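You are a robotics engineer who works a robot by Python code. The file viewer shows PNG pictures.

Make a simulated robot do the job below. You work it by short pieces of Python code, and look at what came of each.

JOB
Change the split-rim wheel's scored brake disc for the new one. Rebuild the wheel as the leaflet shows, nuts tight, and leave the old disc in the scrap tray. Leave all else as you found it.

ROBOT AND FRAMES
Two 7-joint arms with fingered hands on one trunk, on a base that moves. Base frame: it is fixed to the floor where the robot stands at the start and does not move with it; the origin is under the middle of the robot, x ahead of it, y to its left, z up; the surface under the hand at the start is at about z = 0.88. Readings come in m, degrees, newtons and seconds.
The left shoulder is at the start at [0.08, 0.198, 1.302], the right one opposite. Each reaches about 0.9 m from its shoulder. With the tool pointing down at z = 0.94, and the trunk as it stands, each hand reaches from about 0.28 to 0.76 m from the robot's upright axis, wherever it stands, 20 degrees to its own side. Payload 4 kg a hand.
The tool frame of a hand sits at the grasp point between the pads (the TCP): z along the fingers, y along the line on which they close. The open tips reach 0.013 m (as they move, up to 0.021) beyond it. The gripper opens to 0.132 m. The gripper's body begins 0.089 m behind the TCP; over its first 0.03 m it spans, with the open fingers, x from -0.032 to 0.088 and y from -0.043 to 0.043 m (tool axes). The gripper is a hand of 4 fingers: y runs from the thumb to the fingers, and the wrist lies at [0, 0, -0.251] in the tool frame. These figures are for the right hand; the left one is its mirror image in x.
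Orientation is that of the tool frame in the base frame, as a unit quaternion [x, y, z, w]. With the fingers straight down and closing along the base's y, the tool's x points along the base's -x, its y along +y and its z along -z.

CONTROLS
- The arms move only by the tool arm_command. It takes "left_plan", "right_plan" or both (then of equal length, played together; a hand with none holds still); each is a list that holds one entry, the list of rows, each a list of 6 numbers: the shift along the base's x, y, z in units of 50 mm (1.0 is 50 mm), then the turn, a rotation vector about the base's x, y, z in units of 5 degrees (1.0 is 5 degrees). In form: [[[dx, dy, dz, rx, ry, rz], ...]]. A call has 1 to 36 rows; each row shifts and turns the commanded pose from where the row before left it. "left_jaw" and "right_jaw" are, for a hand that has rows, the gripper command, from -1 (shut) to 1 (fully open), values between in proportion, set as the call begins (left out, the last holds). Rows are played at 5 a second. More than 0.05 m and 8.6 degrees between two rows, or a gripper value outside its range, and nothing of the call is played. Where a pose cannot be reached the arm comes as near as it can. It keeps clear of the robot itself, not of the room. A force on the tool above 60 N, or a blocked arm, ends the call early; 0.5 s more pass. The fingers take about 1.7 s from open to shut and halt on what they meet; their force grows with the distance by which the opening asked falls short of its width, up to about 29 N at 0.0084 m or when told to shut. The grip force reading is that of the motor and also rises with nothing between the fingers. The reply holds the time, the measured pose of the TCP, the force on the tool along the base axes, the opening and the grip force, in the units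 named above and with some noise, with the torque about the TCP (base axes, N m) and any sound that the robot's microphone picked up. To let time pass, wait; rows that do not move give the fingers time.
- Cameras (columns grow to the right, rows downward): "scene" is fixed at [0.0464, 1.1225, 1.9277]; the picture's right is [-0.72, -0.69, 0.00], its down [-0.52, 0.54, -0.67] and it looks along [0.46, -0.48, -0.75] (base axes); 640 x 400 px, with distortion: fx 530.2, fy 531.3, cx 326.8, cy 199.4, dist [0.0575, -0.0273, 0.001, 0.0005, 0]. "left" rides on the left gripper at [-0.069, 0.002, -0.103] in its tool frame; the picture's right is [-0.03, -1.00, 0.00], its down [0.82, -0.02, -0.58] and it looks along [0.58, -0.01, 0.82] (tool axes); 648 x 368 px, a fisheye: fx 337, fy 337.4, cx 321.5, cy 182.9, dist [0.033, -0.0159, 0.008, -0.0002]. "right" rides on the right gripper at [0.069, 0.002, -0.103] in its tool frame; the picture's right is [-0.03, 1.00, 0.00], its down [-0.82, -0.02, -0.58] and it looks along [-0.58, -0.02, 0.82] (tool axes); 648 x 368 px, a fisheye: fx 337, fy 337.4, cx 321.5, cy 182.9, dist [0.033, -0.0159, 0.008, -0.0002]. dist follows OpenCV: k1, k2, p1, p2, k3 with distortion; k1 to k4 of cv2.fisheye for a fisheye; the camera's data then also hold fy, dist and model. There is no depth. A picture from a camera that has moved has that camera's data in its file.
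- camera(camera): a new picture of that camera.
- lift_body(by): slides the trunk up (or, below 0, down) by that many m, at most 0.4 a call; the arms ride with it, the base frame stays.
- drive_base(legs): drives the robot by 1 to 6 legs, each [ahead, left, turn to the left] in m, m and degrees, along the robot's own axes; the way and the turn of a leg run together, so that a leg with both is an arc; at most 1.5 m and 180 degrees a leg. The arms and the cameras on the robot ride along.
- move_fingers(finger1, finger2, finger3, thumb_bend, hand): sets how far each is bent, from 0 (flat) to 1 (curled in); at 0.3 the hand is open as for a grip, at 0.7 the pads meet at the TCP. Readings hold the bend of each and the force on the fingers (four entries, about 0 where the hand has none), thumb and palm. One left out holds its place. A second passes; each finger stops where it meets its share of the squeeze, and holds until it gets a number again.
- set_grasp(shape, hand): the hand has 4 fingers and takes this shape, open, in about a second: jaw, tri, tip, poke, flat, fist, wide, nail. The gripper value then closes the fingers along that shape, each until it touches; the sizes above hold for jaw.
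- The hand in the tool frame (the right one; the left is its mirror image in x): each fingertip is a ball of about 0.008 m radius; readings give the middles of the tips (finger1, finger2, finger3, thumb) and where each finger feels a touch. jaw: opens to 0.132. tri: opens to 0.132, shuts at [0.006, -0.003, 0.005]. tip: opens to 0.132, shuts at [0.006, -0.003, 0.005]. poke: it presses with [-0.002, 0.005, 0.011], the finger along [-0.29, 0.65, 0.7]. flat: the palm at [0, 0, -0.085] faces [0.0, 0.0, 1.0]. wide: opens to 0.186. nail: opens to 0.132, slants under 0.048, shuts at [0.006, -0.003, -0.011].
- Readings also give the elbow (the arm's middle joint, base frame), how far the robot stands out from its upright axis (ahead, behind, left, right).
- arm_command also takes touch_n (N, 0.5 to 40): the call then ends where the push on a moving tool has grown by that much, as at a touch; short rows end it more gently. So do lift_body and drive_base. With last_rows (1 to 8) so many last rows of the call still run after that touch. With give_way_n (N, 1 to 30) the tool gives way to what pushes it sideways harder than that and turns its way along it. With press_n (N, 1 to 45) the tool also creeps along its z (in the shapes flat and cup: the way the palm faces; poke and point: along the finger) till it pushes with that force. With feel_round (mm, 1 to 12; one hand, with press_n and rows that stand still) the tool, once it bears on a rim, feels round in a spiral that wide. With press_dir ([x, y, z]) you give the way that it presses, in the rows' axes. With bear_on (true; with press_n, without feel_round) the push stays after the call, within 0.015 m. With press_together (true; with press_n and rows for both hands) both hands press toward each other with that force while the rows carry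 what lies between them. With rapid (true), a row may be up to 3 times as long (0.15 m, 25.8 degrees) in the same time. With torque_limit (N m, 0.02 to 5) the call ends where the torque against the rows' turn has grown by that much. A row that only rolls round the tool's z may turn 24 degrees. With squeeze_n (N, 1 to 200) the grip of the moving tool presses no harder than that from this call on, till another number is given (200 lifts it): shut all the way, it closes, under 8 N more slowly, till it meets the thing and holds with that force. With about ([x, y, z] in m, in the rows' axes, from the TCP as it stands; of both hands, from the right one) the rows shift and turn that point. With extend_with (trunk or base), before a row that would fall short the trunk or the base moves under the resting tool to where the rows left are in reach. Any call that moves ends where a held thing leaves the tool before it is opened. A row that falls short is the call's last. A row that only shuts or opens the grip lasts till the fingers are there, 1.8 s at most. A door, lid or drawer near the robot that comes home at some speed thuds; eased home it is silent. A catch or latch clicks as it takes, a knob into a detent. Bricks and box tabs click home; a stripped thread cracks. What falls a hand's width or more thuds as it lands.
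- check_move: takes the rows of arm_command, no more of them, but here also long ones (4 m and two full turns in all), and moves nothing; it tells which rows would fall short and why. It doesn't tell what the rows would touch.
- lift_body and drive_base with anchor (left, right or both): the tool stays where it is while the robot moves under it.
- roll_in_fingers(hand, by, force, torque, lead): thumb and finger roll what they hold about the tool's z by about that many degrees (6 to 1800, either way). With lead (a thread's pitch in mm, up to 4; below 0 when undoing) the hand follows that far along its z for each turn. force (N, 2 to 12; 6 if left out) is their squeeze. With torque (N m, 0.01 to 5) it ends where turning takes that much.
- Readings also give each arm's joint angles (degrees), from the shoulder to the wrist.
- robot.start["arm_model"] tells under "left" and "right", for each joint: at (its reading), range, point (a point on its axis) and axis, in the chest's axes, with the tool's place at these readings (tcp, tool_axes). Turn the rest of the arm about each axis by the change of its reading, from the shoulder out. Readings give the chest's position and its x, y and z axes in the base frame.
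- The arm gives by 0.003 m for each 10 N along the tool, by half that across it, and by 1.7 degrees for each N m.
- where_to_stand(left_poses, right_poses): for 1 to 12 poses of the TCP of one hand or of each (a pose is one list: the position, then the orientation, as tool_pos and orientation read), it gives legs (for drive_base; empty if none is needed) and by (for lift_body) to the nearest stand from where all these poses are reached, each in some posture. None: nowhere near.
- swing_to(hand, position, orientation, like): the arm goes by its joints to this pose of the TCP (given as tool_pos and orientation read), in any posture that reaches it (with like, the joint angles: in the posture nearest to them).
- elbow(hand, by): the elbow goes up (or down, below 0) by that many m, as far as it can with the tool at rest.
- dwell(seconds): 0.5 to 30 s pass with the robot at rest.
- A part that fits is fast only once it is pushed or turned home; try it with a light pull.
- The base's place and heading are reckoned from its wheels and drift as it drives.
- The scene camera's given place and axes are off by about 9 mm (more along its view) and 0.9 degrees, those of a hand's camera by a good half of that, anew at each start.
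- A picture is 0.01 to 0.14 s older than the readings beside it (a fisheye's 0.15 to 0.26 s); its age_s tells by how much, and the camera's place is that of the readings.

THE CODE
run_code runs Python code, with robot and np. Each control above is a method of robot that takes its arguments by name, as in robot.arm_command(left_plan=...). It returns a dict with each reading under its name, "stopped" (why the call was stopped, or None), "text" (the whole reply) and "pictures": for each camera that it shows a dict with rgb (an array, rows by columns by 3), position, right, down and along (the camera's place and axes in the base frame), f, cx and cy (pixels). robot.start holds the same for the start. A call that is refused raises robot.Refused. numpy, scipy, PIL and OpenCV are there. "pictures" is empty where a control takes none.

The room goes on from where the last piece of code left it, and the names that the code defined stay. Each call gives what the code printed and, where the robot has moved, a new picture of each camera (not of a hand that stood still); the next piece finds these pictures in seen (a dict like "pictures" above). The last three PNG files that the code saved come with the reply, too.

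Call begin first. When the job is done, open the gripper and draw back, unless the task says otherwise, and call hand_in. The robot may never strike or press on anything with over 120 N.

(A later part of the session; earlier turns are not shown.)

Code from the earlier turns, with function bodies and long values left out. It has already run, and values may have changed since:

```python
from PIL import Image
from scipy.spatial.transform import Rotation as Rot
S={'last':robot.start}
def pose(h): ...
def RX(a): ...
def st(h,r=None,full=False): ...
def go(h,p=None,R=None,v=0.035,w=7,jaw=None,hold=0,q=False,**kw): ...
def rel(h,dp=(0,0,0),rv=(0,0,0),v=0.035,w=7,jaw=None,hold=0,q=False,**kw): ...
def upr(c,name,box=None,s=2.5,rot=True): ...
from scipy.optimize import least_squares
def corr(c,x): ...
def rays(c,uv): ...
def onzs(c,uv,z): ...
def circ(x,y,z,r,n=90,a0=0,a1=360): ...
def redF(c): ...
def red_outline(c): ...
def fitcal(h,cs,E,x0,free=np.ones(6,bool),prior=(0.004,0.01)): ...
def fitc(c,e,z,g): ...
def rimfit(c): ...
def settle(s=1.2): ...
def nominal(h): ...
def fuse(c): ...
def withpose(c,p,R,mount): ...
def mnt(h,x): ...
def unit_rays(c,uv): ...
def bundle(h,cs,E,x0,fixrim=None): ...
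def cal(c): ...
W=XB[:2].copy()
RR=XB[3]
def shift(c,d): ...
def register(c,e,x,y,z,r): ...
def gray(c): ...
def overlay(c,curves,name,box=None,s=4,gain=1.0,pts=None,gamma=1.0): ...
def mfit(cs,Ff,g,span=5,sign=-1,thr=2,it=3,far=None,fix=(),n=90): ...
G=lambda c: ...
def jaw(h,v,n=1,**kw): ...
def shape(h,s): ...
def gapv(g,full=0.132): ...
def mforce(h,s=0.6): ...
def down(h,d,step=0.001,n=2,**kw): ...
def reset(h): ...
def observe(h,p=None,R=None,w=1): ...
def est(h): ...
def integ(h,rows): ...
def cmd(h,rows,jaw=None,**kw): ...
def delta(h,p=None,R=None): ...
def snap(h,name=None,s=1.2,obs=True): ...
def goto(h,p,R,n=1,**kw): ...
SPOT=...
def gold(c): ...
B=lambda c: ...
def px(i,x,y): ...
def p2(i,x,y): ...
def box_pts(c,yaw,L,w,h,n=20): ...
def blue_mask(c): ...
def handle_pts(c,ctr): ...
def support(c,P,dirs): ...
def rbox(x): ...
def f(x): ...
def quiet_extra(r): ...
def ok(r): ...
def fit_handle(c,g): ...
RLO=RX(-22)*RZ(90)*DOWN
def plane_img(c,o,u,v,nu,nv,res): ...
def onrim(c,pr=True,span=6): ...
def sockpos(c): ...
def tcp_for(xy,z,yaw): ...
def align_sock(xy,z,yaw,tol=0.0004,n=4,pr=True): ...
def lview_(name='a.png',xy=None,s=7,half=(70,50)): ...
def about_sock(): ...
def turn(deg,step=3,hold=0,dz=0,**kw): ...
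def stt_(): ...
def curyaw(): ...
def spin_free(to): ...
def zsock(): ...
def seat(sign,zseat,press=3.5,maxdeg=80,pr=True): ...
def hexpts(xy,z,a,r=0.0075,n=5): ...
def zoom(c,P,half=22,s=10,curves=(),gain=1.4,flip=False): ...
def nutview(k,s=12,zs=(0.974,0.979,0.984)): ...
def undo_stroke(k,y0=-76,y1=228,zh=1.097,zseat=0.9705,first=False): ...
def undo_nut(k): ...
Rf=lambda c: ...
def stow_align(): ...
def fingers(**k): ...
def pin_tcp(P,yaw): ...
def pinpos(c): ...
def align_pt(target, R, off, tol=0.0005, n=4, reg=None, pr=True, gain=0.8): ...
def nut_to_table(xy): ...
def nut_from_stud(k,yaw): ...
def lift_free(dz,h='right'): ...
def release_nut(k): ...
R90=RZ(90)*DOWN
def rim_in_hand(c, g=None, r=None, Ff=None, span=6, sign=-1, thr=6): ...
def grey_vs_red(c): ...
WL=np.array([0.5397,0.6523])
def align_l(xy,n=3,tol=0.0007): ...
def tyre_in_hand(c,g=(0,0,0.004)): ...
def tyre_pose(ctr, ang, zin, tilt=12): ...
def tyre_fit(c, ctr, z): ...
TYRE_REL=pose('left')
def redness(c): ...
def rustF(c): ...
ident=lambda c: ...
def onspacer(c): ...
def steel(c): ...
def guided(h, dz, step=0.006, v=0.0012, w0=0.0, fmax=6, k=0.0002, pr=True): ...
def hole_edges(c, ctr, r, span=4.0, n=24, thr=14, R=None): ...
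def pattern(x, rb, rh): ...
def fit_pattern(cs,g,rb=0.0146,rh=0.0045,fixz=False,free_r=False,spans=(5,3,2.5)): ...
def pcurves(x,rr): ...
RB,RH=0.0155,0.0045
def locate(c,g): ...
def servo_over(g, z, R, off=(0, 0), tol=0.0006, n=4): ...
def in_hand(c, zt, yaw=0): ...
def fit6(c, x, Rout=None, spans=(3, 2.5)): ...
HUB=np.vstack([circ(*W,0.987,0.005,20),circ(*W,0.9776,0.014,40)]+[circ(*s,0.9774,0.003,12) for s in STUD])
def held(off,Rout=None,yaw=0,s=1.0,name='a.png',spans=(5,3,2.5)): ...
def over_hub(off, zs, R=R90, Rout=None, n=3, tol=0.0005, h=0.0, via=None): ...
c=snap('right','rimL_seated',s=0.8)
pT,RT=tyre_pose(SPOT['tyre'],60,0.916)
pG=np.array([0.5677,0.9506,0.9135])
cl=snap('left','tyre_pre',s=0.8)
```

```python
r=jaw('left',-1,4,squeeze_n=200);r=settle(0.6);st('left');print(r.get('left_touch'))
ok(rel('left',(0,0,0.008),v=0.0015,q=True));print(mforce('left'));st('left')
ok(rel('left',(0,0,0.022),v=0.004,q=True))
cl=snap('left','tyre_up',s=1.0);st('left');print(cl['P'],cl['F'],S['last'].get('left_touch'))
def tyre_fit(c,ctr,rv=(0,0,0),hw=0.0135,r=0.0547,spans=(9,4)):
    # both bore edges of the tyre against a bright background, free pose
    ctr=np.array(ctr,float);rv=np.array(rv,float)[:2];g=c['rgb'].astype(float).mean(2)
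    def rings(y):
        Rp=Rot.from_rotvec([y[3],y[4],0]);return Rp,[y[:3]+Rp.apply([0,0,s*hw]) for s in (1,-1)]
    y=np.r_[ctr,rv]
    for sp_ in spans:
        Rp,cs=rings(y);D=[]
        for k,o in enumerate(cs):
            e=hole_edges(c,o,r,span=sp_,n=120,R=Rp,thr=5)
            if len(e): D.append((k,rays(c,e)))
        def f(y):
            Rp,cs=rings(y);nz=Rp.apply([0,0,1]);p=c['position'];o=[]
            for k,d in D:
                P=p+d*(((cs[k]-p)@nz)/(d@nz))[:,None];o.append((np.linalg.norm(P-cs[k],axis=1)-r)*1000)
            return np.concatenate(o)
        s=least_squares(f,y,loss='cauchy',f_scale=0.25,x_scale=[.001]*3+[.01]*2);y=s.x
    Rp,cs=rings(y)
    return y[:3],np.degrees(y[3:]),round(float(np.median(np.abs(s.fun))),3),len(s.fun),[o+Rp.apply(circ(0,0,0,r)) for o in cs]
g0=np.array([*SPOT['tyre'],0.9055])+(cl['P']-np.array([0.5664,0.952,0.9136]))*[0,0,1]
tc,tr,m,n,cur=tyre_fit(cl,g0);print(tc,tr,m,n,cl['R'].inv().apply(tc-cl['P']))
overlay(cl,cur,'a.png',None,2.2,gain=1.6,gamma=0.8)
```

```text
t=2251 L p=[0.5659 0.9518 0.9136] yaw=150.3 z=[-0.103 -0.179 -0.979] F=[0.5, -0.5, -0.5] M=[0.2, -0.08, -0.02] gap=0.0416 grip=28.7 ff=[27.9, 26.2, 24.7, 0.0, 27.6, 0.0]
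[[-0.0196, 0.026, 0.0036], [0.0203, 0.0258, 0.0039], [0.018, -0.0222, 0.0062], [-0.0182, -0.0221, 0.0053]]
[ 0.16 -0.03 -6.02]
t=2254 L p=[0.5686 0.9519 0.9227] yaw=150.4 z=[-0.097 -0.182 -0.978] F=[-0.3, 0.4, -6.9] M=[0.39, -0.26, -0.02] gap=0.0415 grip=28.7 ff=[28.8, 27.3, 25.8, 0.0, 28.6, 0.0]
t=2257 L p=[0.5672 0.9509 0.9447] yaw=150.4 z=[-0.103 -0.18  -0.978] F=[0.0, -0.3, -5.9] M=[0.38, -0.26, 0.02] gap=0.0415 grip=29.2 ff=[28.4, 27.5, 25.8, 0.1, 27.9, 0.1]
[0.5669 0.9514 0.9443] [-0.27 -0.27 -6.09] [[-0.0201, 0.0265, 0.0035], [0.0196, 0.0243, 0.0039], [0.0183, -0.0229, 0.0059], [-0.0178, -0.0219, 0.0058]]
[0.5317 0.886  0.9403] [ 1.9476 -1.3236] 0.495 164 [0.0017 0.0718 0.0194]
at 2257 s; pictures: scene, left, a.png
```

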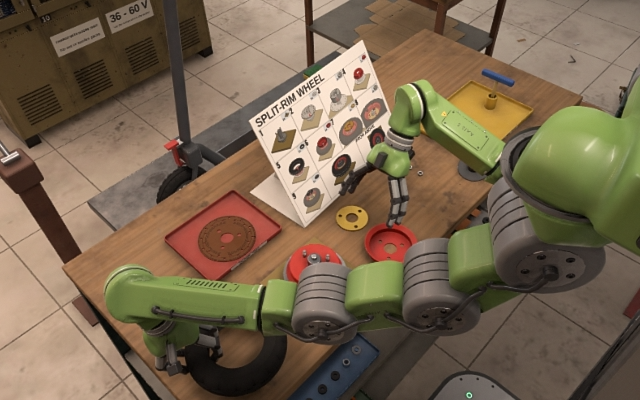

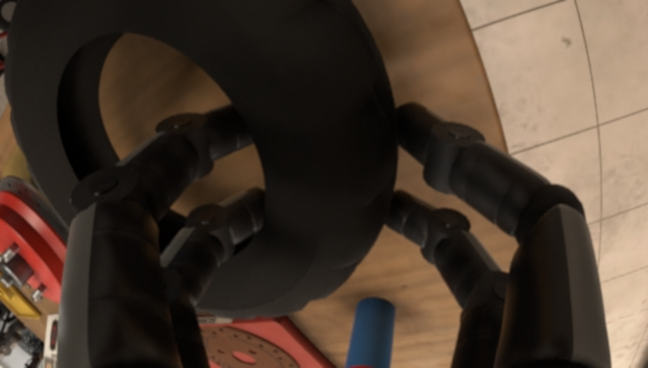

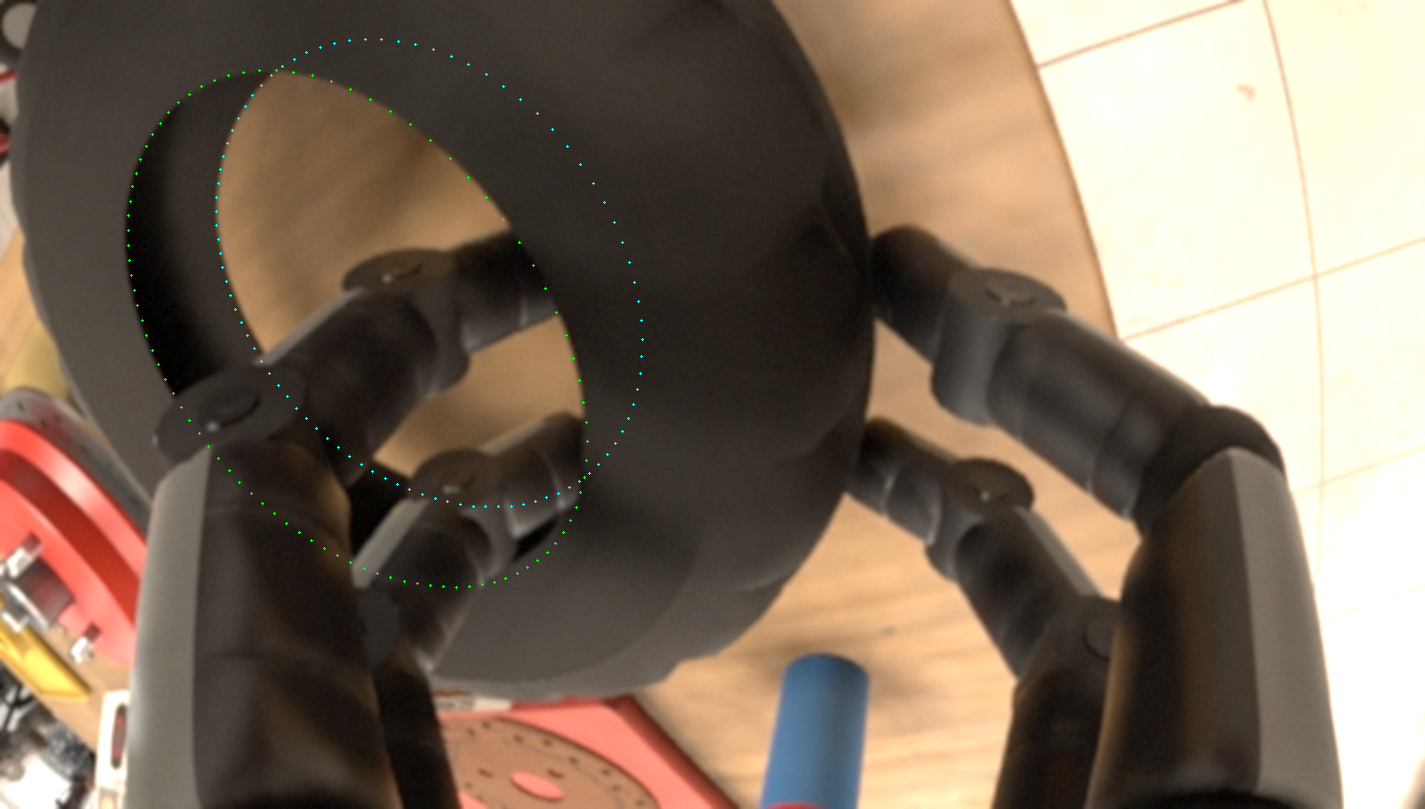

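```python
p,R=tyre_pose(SPOT['tyre'],60,1.04);ok(go('left',p,R,v=0.012,q=True));st('left')
p,R=tyre_pose((0.535,0.78),30,1.04);ok(go('left',p,R,v=0.012,w=3,q=True));st('left')
p,R=tyre_pose(WL+[0.001,0.002],0,1.04);ok(go('left',p,R,v=0.012,w=3,q=True));st('left')
p,R=tyre_pose(WL+[0.001,0.002],0,1.005);ok(go('left',p,R,v=0.005,touch_n=3,q=True))
cl=snap('left','tyre_over',s=1.0);st('left');print(cl['P'],cl['F'],S['last'].get('left_touch'))
cr=snap('right','tyre_over_r',s=0)
TOFF=np.array([0.0017,0.0735,0.0235])
g0=cl['P']+cl['R'].apply(TOFF);print(g0)
tc,tr,m,n,cur=tyre_fit(cl,g0);print(tc,tr,m,n,cl['R'].inv().apply(tc-cl['P']))
HL=HUB+[-0.0008,-0.0004,0.001]
overlay(cl,cur+[HL,circ(*WL,0.961,0.054)],'a.png',None,2.2,gain=1.6,gamma=0.8)
upr(cr,'b.png',(200,130,460,330),5)
```

```text
t=2259 L p=[0.5684 0.9513 1.0386] yaw=149.8 z=[-0.098 -0.182 -0.978] F=[0.1, 0.0, -6.4] M=[0.41, -0.22, 0.01] gap=0.0417 grip=29.0 ff=[28.2, 28.2, 26.1, 0.0, 28.5, 0.0]
t=2262 L p=[0.6    0.8168 1.0379] yaw=120.2 z=[-0.181 -0.107 -0.978] F=[-0.2, -0.1, -5.9] M=[0.24, -0.39, -0.04] gap=0.0418 grip=29.1 ff=[28.4, 29.6, 27.1, 0.0, 28.9, 0.1]
t=2266 L p=[0.6165 0.6542 1.0385] yaw=89.8 z=[-0.204 -0.004 -0.979] F=[-0.8, 0.0, -6.1] M=[0.03, -0.47, 0.01] gap=0.0418 grip=28.5 ff=[28.5, 30.1, 27.5, 0.1, 29.0, 0.0]
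t=2269 L p=[0.6164 0.6548 1.0035] yaw=89.9 z=[-0.205 -0.005 -0.979] F=[-0.4, 0.1, -6.2] M=[0.01, -0.46, 0.02] gap=0.0418 grip=29.5 ff=[28.6, 30.0, 27.0, 0.0, 28.9, 0.0]
[0.6159 0.655  1.0028] [ 0.15  0.1  -5.86] [[-0.02, 0.026, 0.0038], [0.0202, 0.024, 0.0031], [0.0184, -0.0246, 0.0053], [-0.0179, -0.0234, 0.0053]]
[0.5391 0.6533 0.9948]
[0.5404 0.6526 0.9983] [-1.4574 -0.9036] 0.307 155 [0.0024 0.073  0.0198]
at 2269 s; pictures: scene, left, a.png, b.png
```

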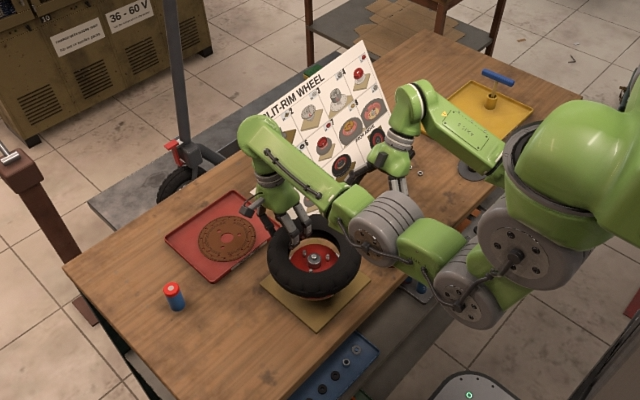

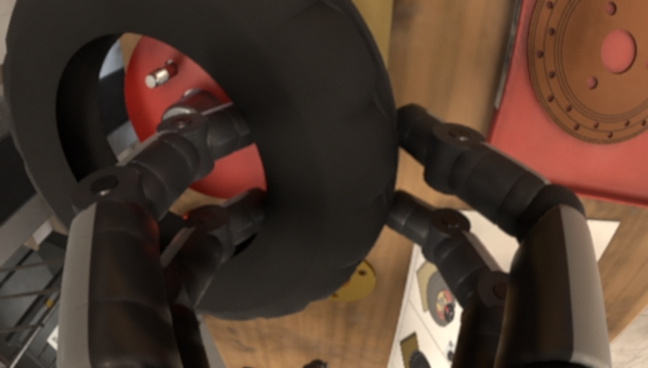

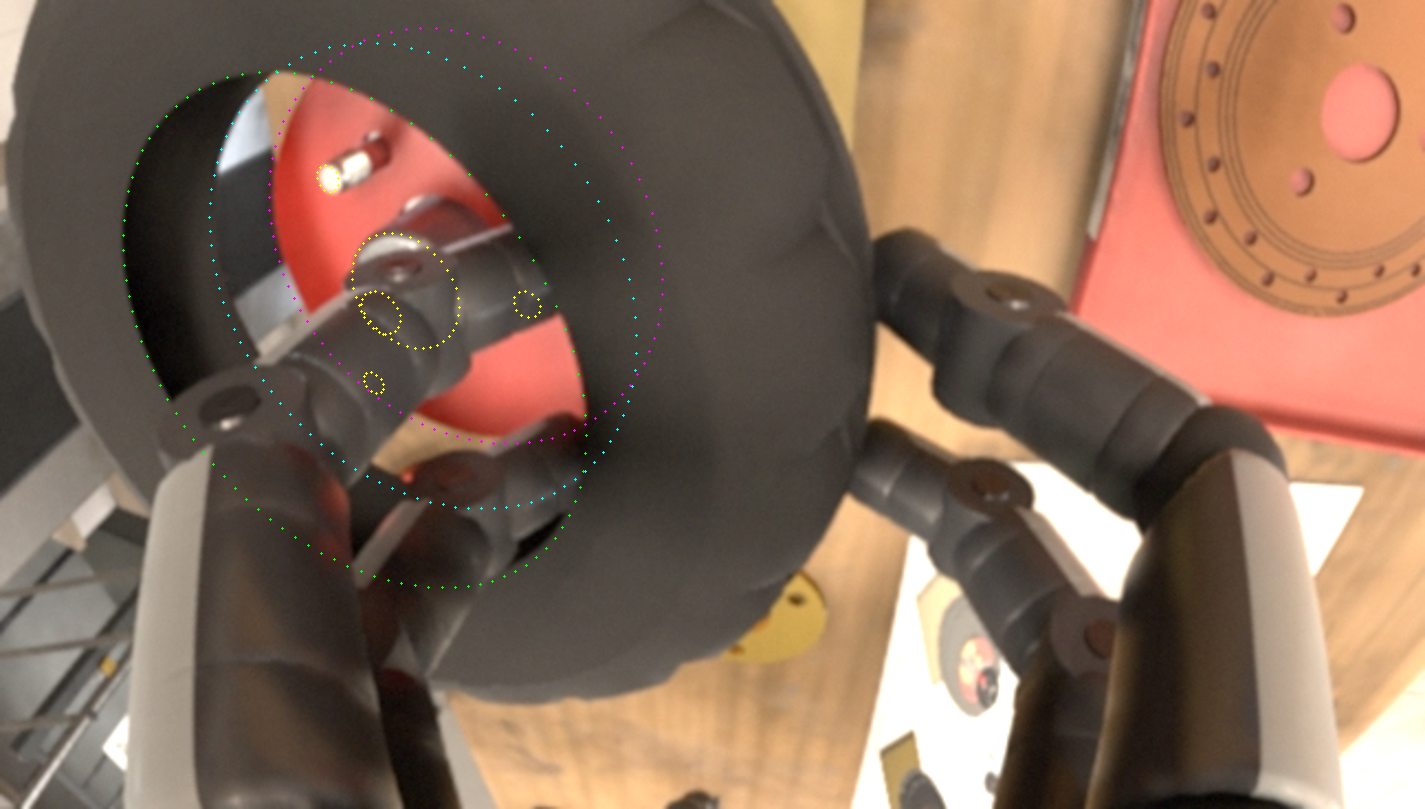

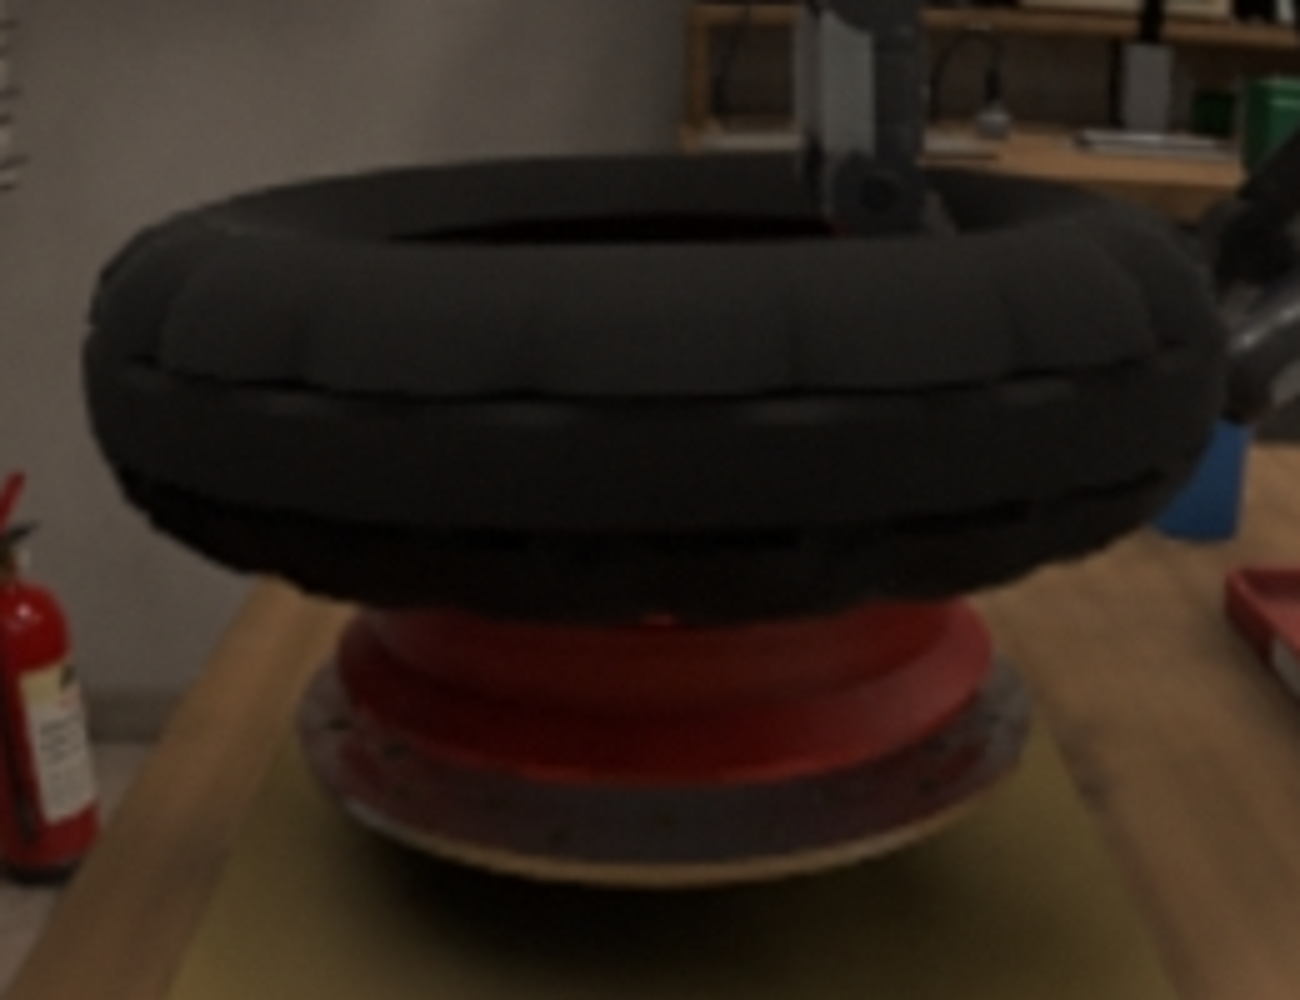

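```python
im=overlay(cr,[circ(*W,0.996,0.10,120),circ(*W,0.9267,0.07),circ(*W,0.9375,0.062),circ(*W,1.0095,0.0547),circ(*W,1.004,0.098,120),circ(*W,0.988,0.098,120)],None,(200,130,460,330),5,gain=2.6,gamma=0.8)
Image.fromarray(im[::-1,::-1]).save('a.png')
```

```text
at 2269 s; pictures: a.png
```

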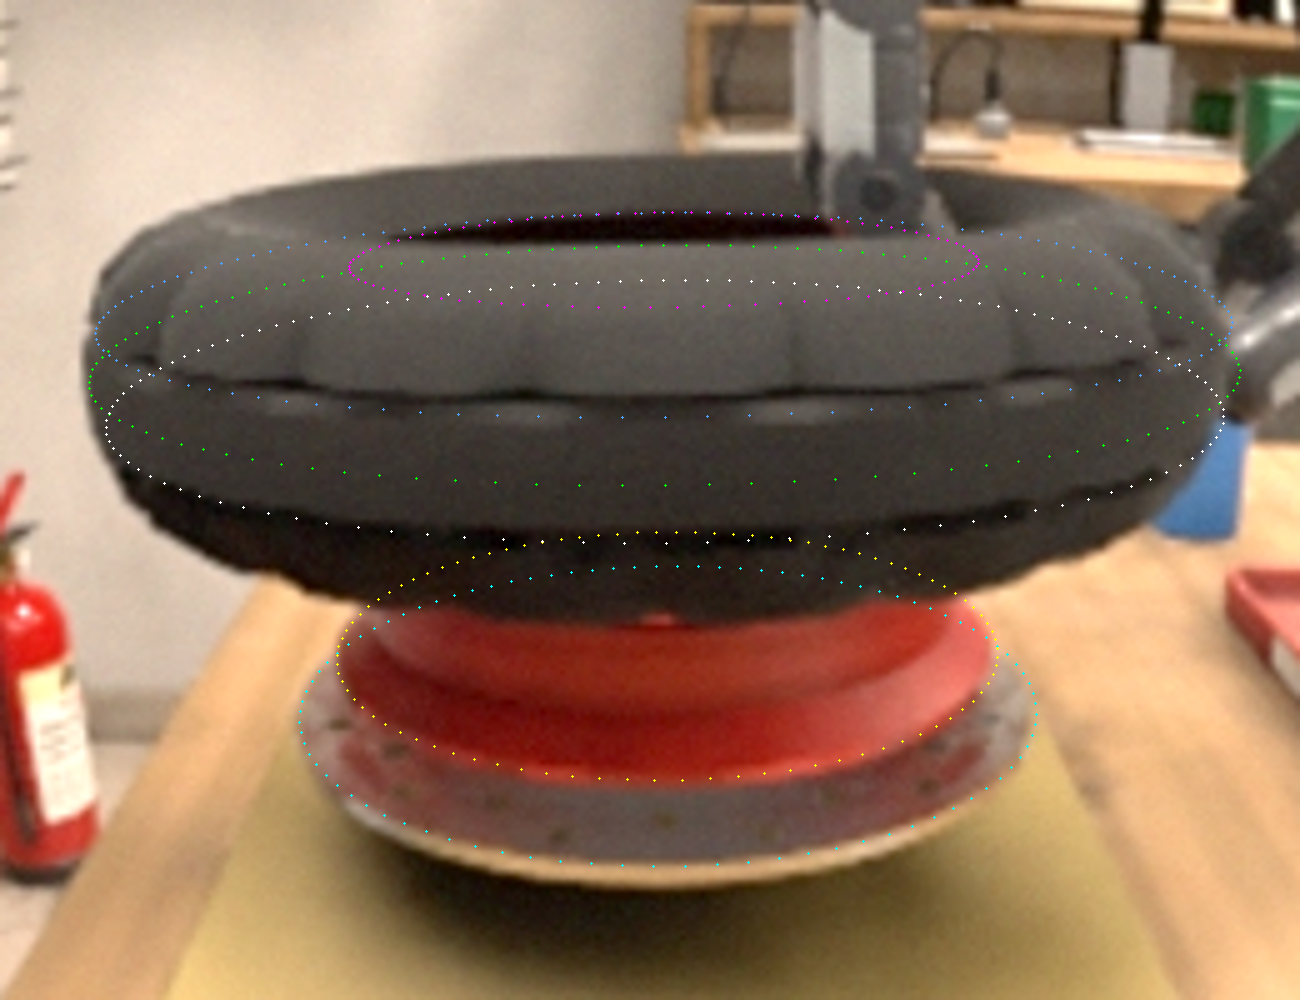

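```python
ok(rel('left',(0.0007,-0.0003,-0.012),v=0.002,q=True))
g=guided('left',-0.0175,step=0.0035,v=0.001,w0=-6.0,fmax=3)
print(g)
if g: r=down('left',0.012,0.0007,5)
cl=snap('left','tyre_down',s=1.0);st('left');print(cl['P'],cl['F'])
cr=snap('right',s=0)
im=overlay(cr,[circ(*W,0.960,0.10,120),circ(*W,0.9267,0.07),circ(*W,0.9735,0.0547)],None,(200,110,460,310),5,gain=2.6,gamma=0.8)
Image.fromarray(im[::-1,::-1]).save('a.png')
```

```text
z [0.6184, 0.6549, 0.9874] F [ 0.35  0.04 -5.89] M [0.05, -0.46, 0.0] [0.0034, 0.0038, 0.0055, 0.0055]
  z [0.6167, 0.6542, 0.9835] F [-0.02 -0.11 -6.31] M [-0.01, -0.47, 0.04] [0.0042, 0.0045, 0.0057, 0.0069]
  z [0.6165, 0.6542, 0.9802] F [-0.19 -0.07 -6.06] M [0.02, -0.47, 0.01] [0.0036, 0.005, 0.0062, 0.0063]
  z [0.6158, 0.6531, 0.9759] F [ 0.06  0.17 -5.94] M [0.02, -0.48, 0.03] [0.0048, 0.0038, 0.0061, 0.0056]
  z [0.617, 0.6553, 0.973] F [ 0.11  0.27 -5.95] M [0.03, -0.5, 0.06] [0.0036, 0.0039, 0.0065, 0.0061]
True
   > stopped in row 14 (left hand): the force on the tool changed by as much as was asked; the commanded pose now lies on the row's line, as far along as the tool got
t=2284 L p=[0.617  0.6547 0.9666] yaw=90.1 z=[-0.207 -0.004 -0.978] F=[0.1, -0.9, -4.9] M=[0.01, -0.42, 0.03] gap=0.0414 grip=28.7 ff=[29.3, 31.4, 27.9, 0.0, 28.6, 0.0] STOP=stopped in row 14 (left hand): the force on the tool changed by as much as was asked; the commanded pose now lies on the row's line, as far along as the tool got
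t=2285 L p=[0.6171 0.6547 0.9667] yaw=90.1 z=[-0.204 -0.004 -0.979] F=[-1.5, 0.3, -4.1] M=[-0.01, -0.46, -0.02] gap=0.0414 grip=29.3 ff=[29.2, 31.2, 27.7, 0.0, 28.7, 0.0]
[0.6172 0.6549 0.9671] [-0.26 -0.09 -4.91]
at 2285 s; pictures: scene, left, a.png
```

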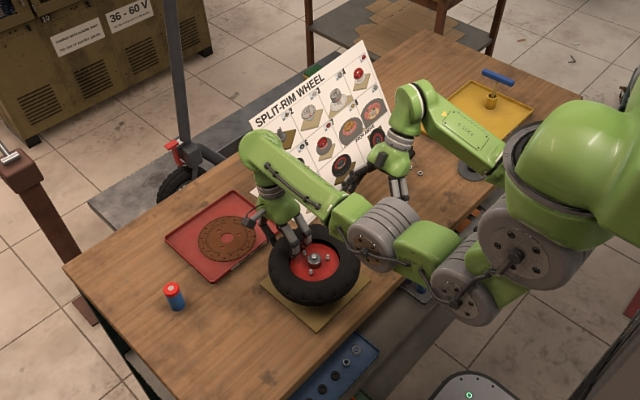

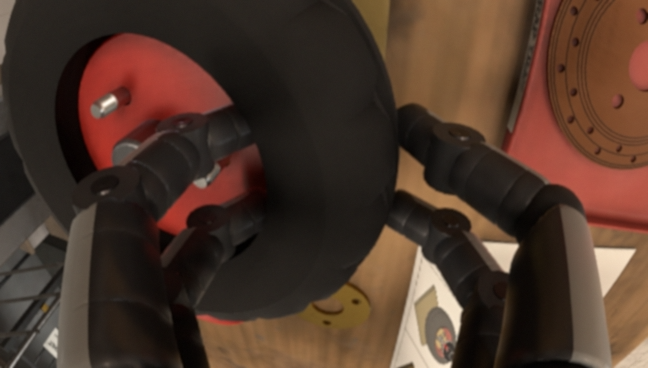

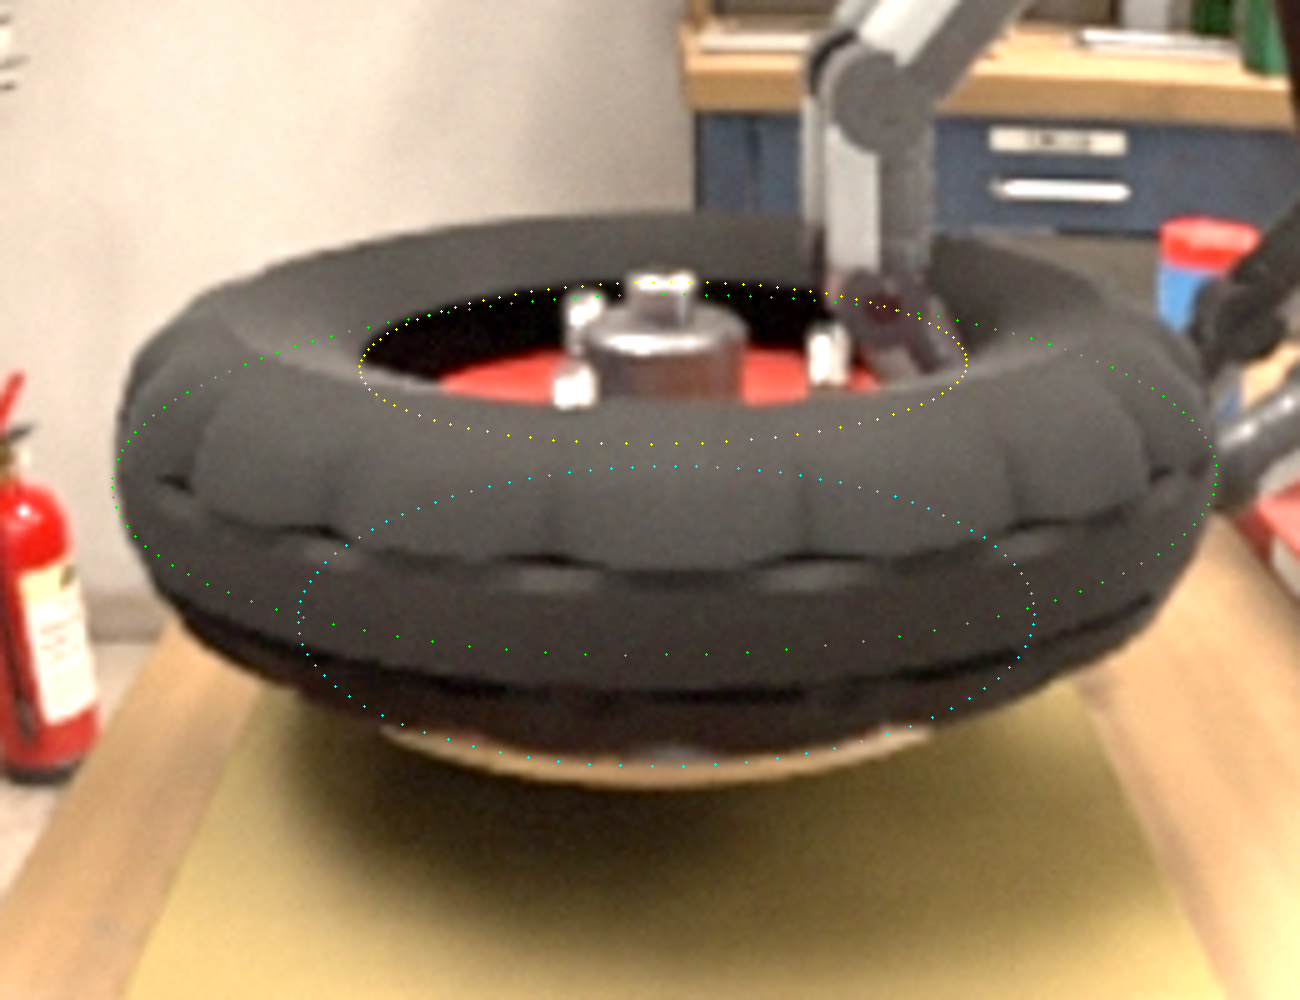

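```python
rel('left',(0,0,-0.0008),v=0.0004,hold=3);print(mforce('left'))
r=jaw('left',gapv(0.060),3);settle(0.6);st('left')
lift_free(0.03,'left');st('left')
ok(rel('left',(0,0,1.05-pose('left')[0][2]),v=0.012,q=True))
ok(go('left',[0.55,0.83,1.04],R90,v=0.03,q=True))
jaw('left',1,1)
ok(go('left',[0.547,0.818,1.015],RX(-30)*R90,q=True));st('left')
ok(go('right',[0.54,0.47,1.04],R90,q=True))
ok(go('right',[0.5405,0.63,1.04],R90,q=True))
c=snap('right','tyre_seated',s=1.0)
overlay(c,[HUB,circ(*W,0.9735,0.0547),circ(*W,0.96,0.054)],'a.png',None,2.2,gain=1.3,gamma=0.8)
lview_('b.png',half=(160,110),s=4);
```

```text
t=2287 L p=[0.6167 0.6545 0.9666] yaw=89.9 z=[-0.205 -0.003 -0.979] F=[0.7, -0.2, -3.7] M=[0.01, -0.42, 0.0] gap=0.0414 grip=29.2 ff=[29.8, 32.2, 28.0, 0.0, 29.0, 0.0]
[ 0.66  0.01 -3.8 ]
t=2290 L p=[0.615  0.6548 0.9668] yaw=89.9 z=[-0.203  0.003 -0.979] F=[0.1, 0.1, 0.8] M=[0.0, 0.01, -0.02] gap=0.0601 grip=0.1 ff=[0.1, 0.1, 0.0, 0.1, 0.1, 0.0]
t=2292 L p=[0.6155 0.6557 0.9944] yaw=89.9 z=[-0.203  0.003 -0.979] F=[0.4, 0.3, -0.2] M=[0.01, 0.02, -0.03] gap=0.0601 grip=0.1 ff=[0.0, 0.0, 0.1, 0.0, 0.0, 0.0]
t=2298 L p=[0.5455 0.8171 1.0142] yaw=90.0 z=[ 0.    -0.5   -0.866] F=[0.1, -0.6, -1.1] M=[-0.03, 0.03, -0.02] gap=0.1318 grip=0.1 ff=[0.0, 0.1, 0.0, 0.0, 0.0, 0.1]
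at 2303 s; pictures: scene, right, left, a.png, b.png
```

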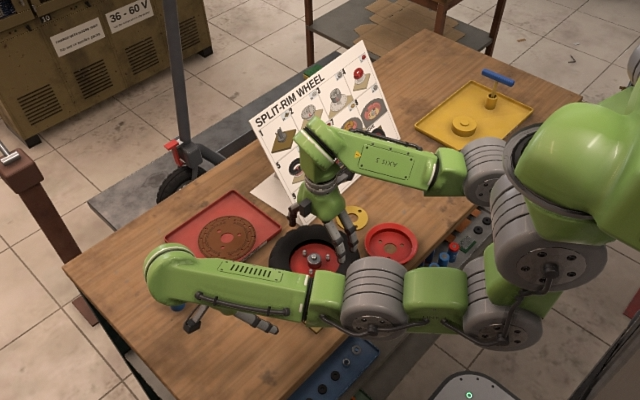

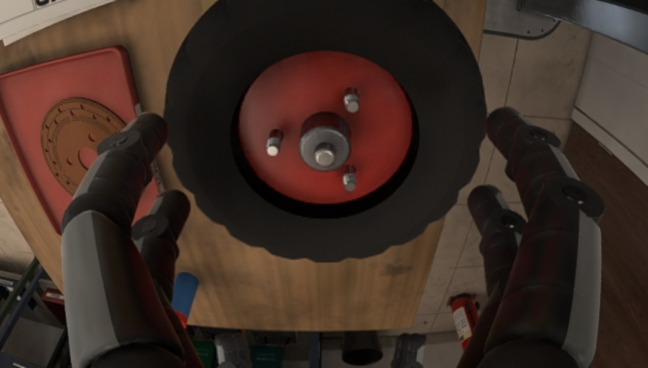

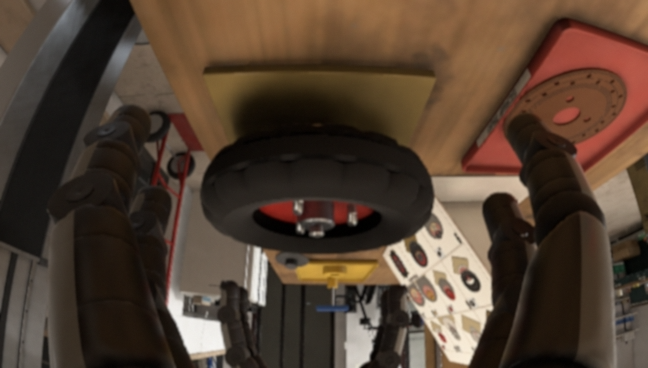

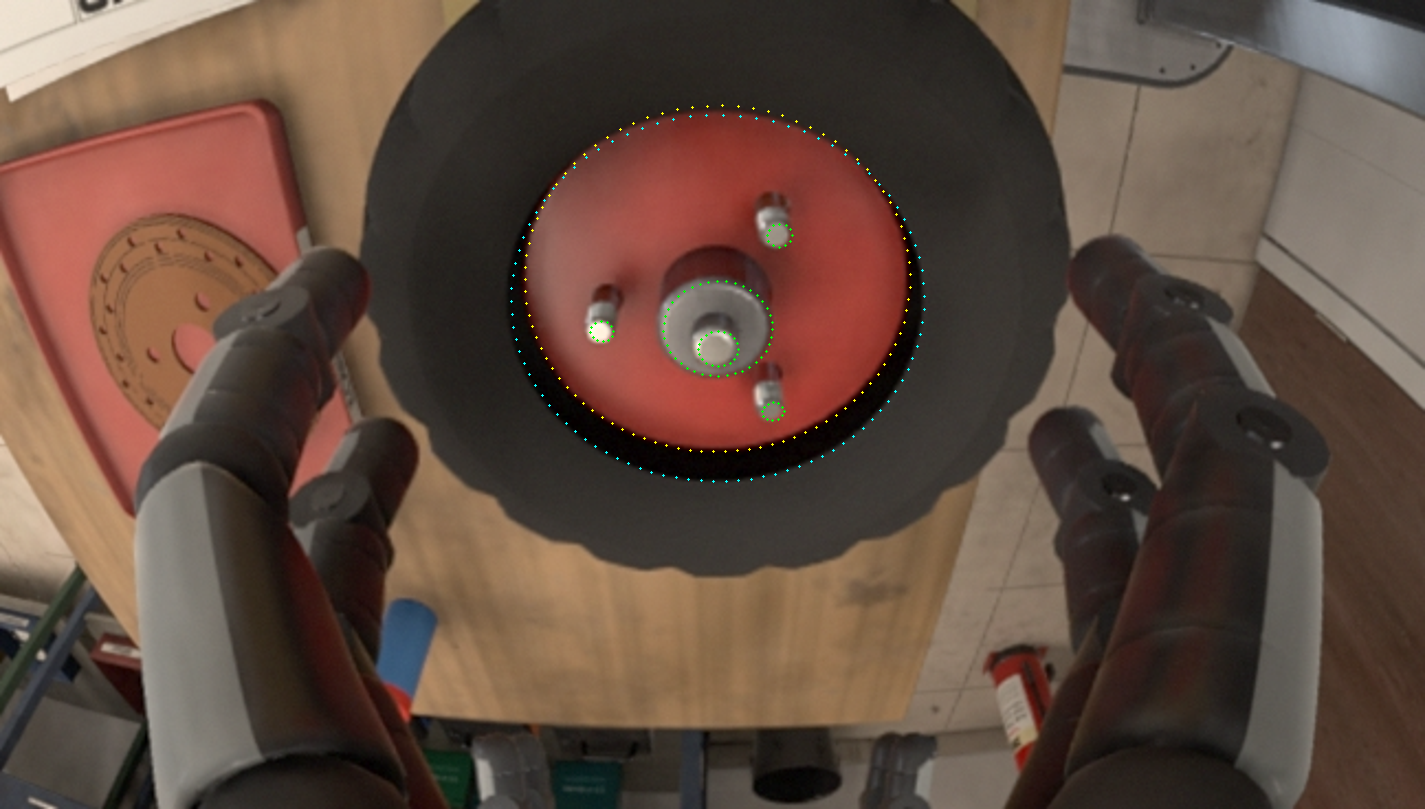

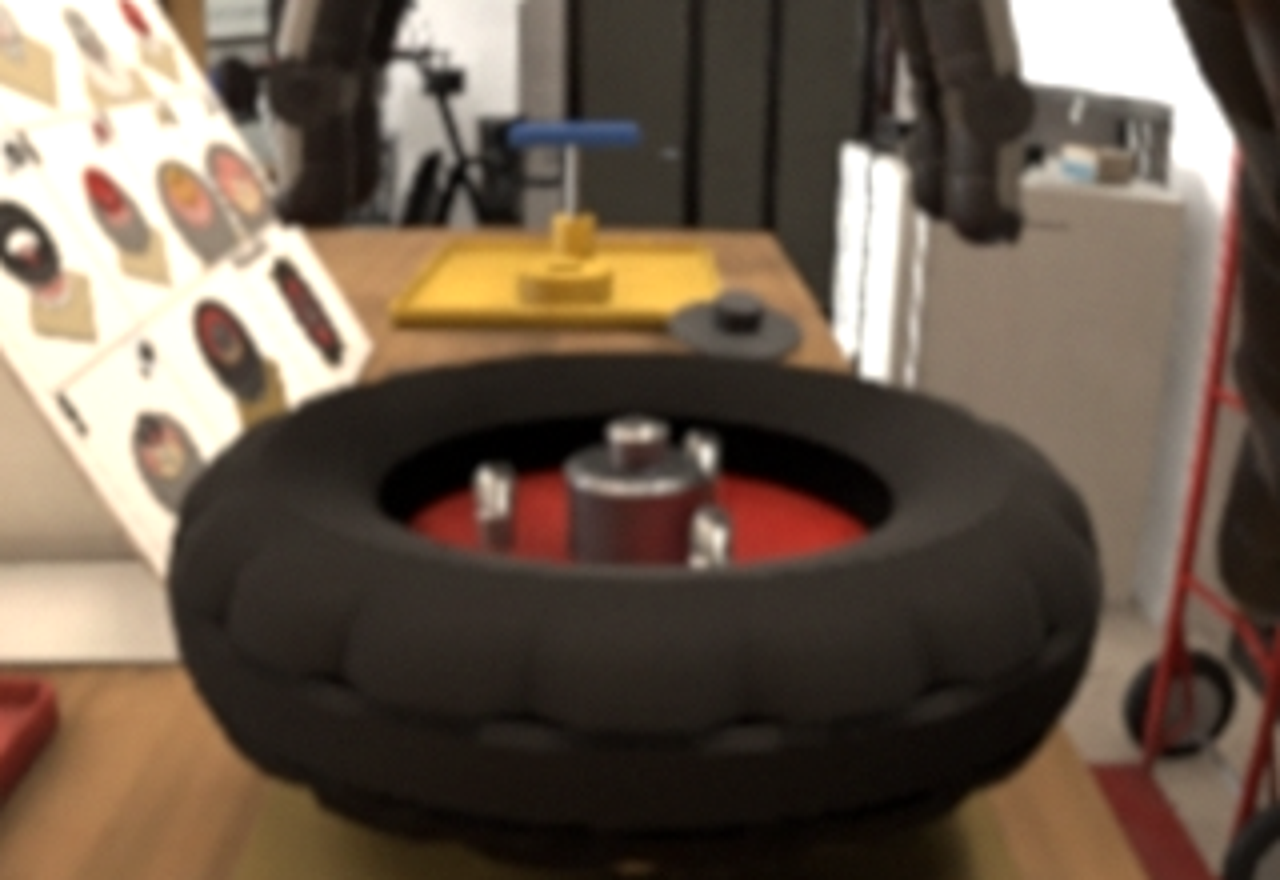

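```python
jaw('right',gapv(0.05),1,squeeze_n=200)
ok(go('right',[0.49,0.48,1.03],R90,q=True))
ok(go('right',[0.4774,0.4614,0.97],R90,v=0.02,q=True))
c,x,d=servo_over([0.4774,0.4614,0.8828,1.2],0.928,R90)
overlay(c,pcurves(x,(RB,RH))+[circ(x[0],x[1],x[2]+0.0206,RR)],'a.png',None,2.2,gain=1.2);st('right')
```

```text
part [0.4773 0.4613 0.8817 1.1808] rel [  0.75   1.08 -44.57] 0.069 100 tilt [0.0032 0.001 ]
  part [0.4773 0.4613 0.8818 1.1194] rel [  0.47   0.81 -44.91] 0.069 101 tilt [0.0032 0.001 ]
  part [0.4783 0.4605 0.8821 1.1429] rel [ -0.5   -0.15 -44.27] 0.079 103 tilt [0.0041 0.0018]
t=2313 R p=[0.4772 0.4604 0.9256] yaw=90.2 z=[ 0.004  0.001 -1.   ] F=[-0.1, 1.1, -0.5] M=[-0.02, 0.0, -0.01] gap=0.0497 grip=0.1 ff=[0.1, 0.0, 0.0, 0.0, 0.1, 0.0]
at 2313 s; pictures: scene, right, a.png
```

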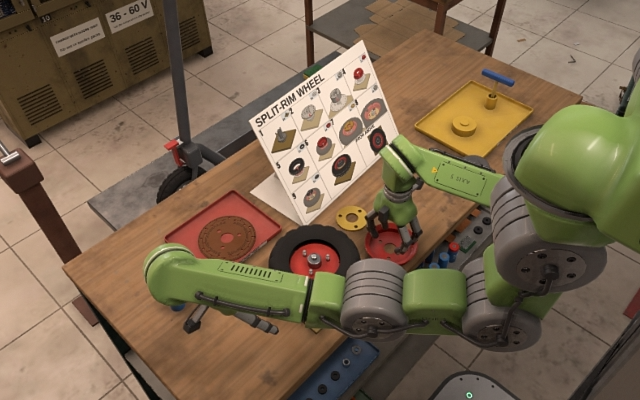

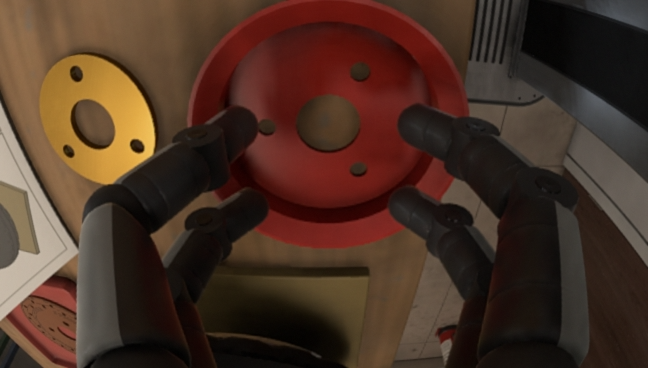

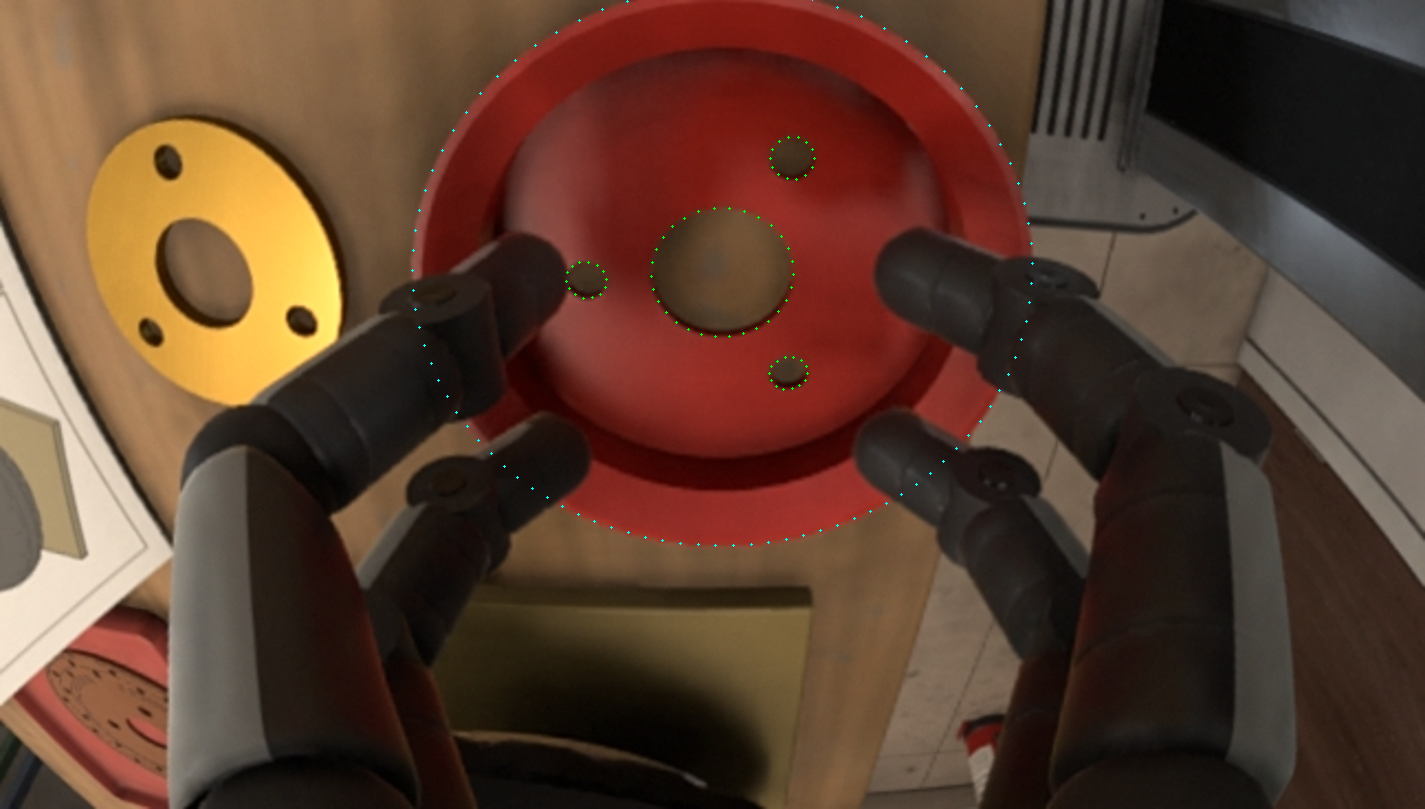

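```python
ok(rel('right',(-0.0002,0,-0.017),v=0.004,touch_n=2.5,q=True))
r=down('right',0.015,0.0007,1.8)
c=snap('right',s=0.6,obs=False);x,m,k=locate(c,[0.4774,0.4614,0.8828,1.2]);print(x,(x[:3]-c['P'])*1000,c['F'],S['last'].get('right_touch'))
overlay(c,pcurves(x,(RB,RH))+[circ(x[0],x[1],x[2]+0.0206,RR)],'a.png',None,2.2,gain=1.2)
```

```text
> stopped in row 21 (right hand): the force on the tool changed by as much as was asked; the commanded pose now lies on the row's line, as far along as the tool got
t=2319 R p=[0.4791 0.4607 0.899 ] yaw=90.2 z=[ 0.003  0.003 -1.   ] F=[0.6, 0.6, -0.1] M=[-0.02, -0.02, -0.02] gap=0.0497 grip=0.0 ff=[0.0, 0.0, 0.1, 0.0, 0.1, 0.0] STOP=stopped in row 21 (right hand): the force on the tool changed by as much as was asked; the commanded pose now lies on the row's line, as far along as the tool got
[0.4785 0.4607 0.8834 1.2787] [ -0.9445  -0.1872 -15.1308] [0.28 0.13 0.39] [None, [-0.0149, 0.033, 0.0141], None, None]
at 2320 s; pictures: scene, right, a.png
```

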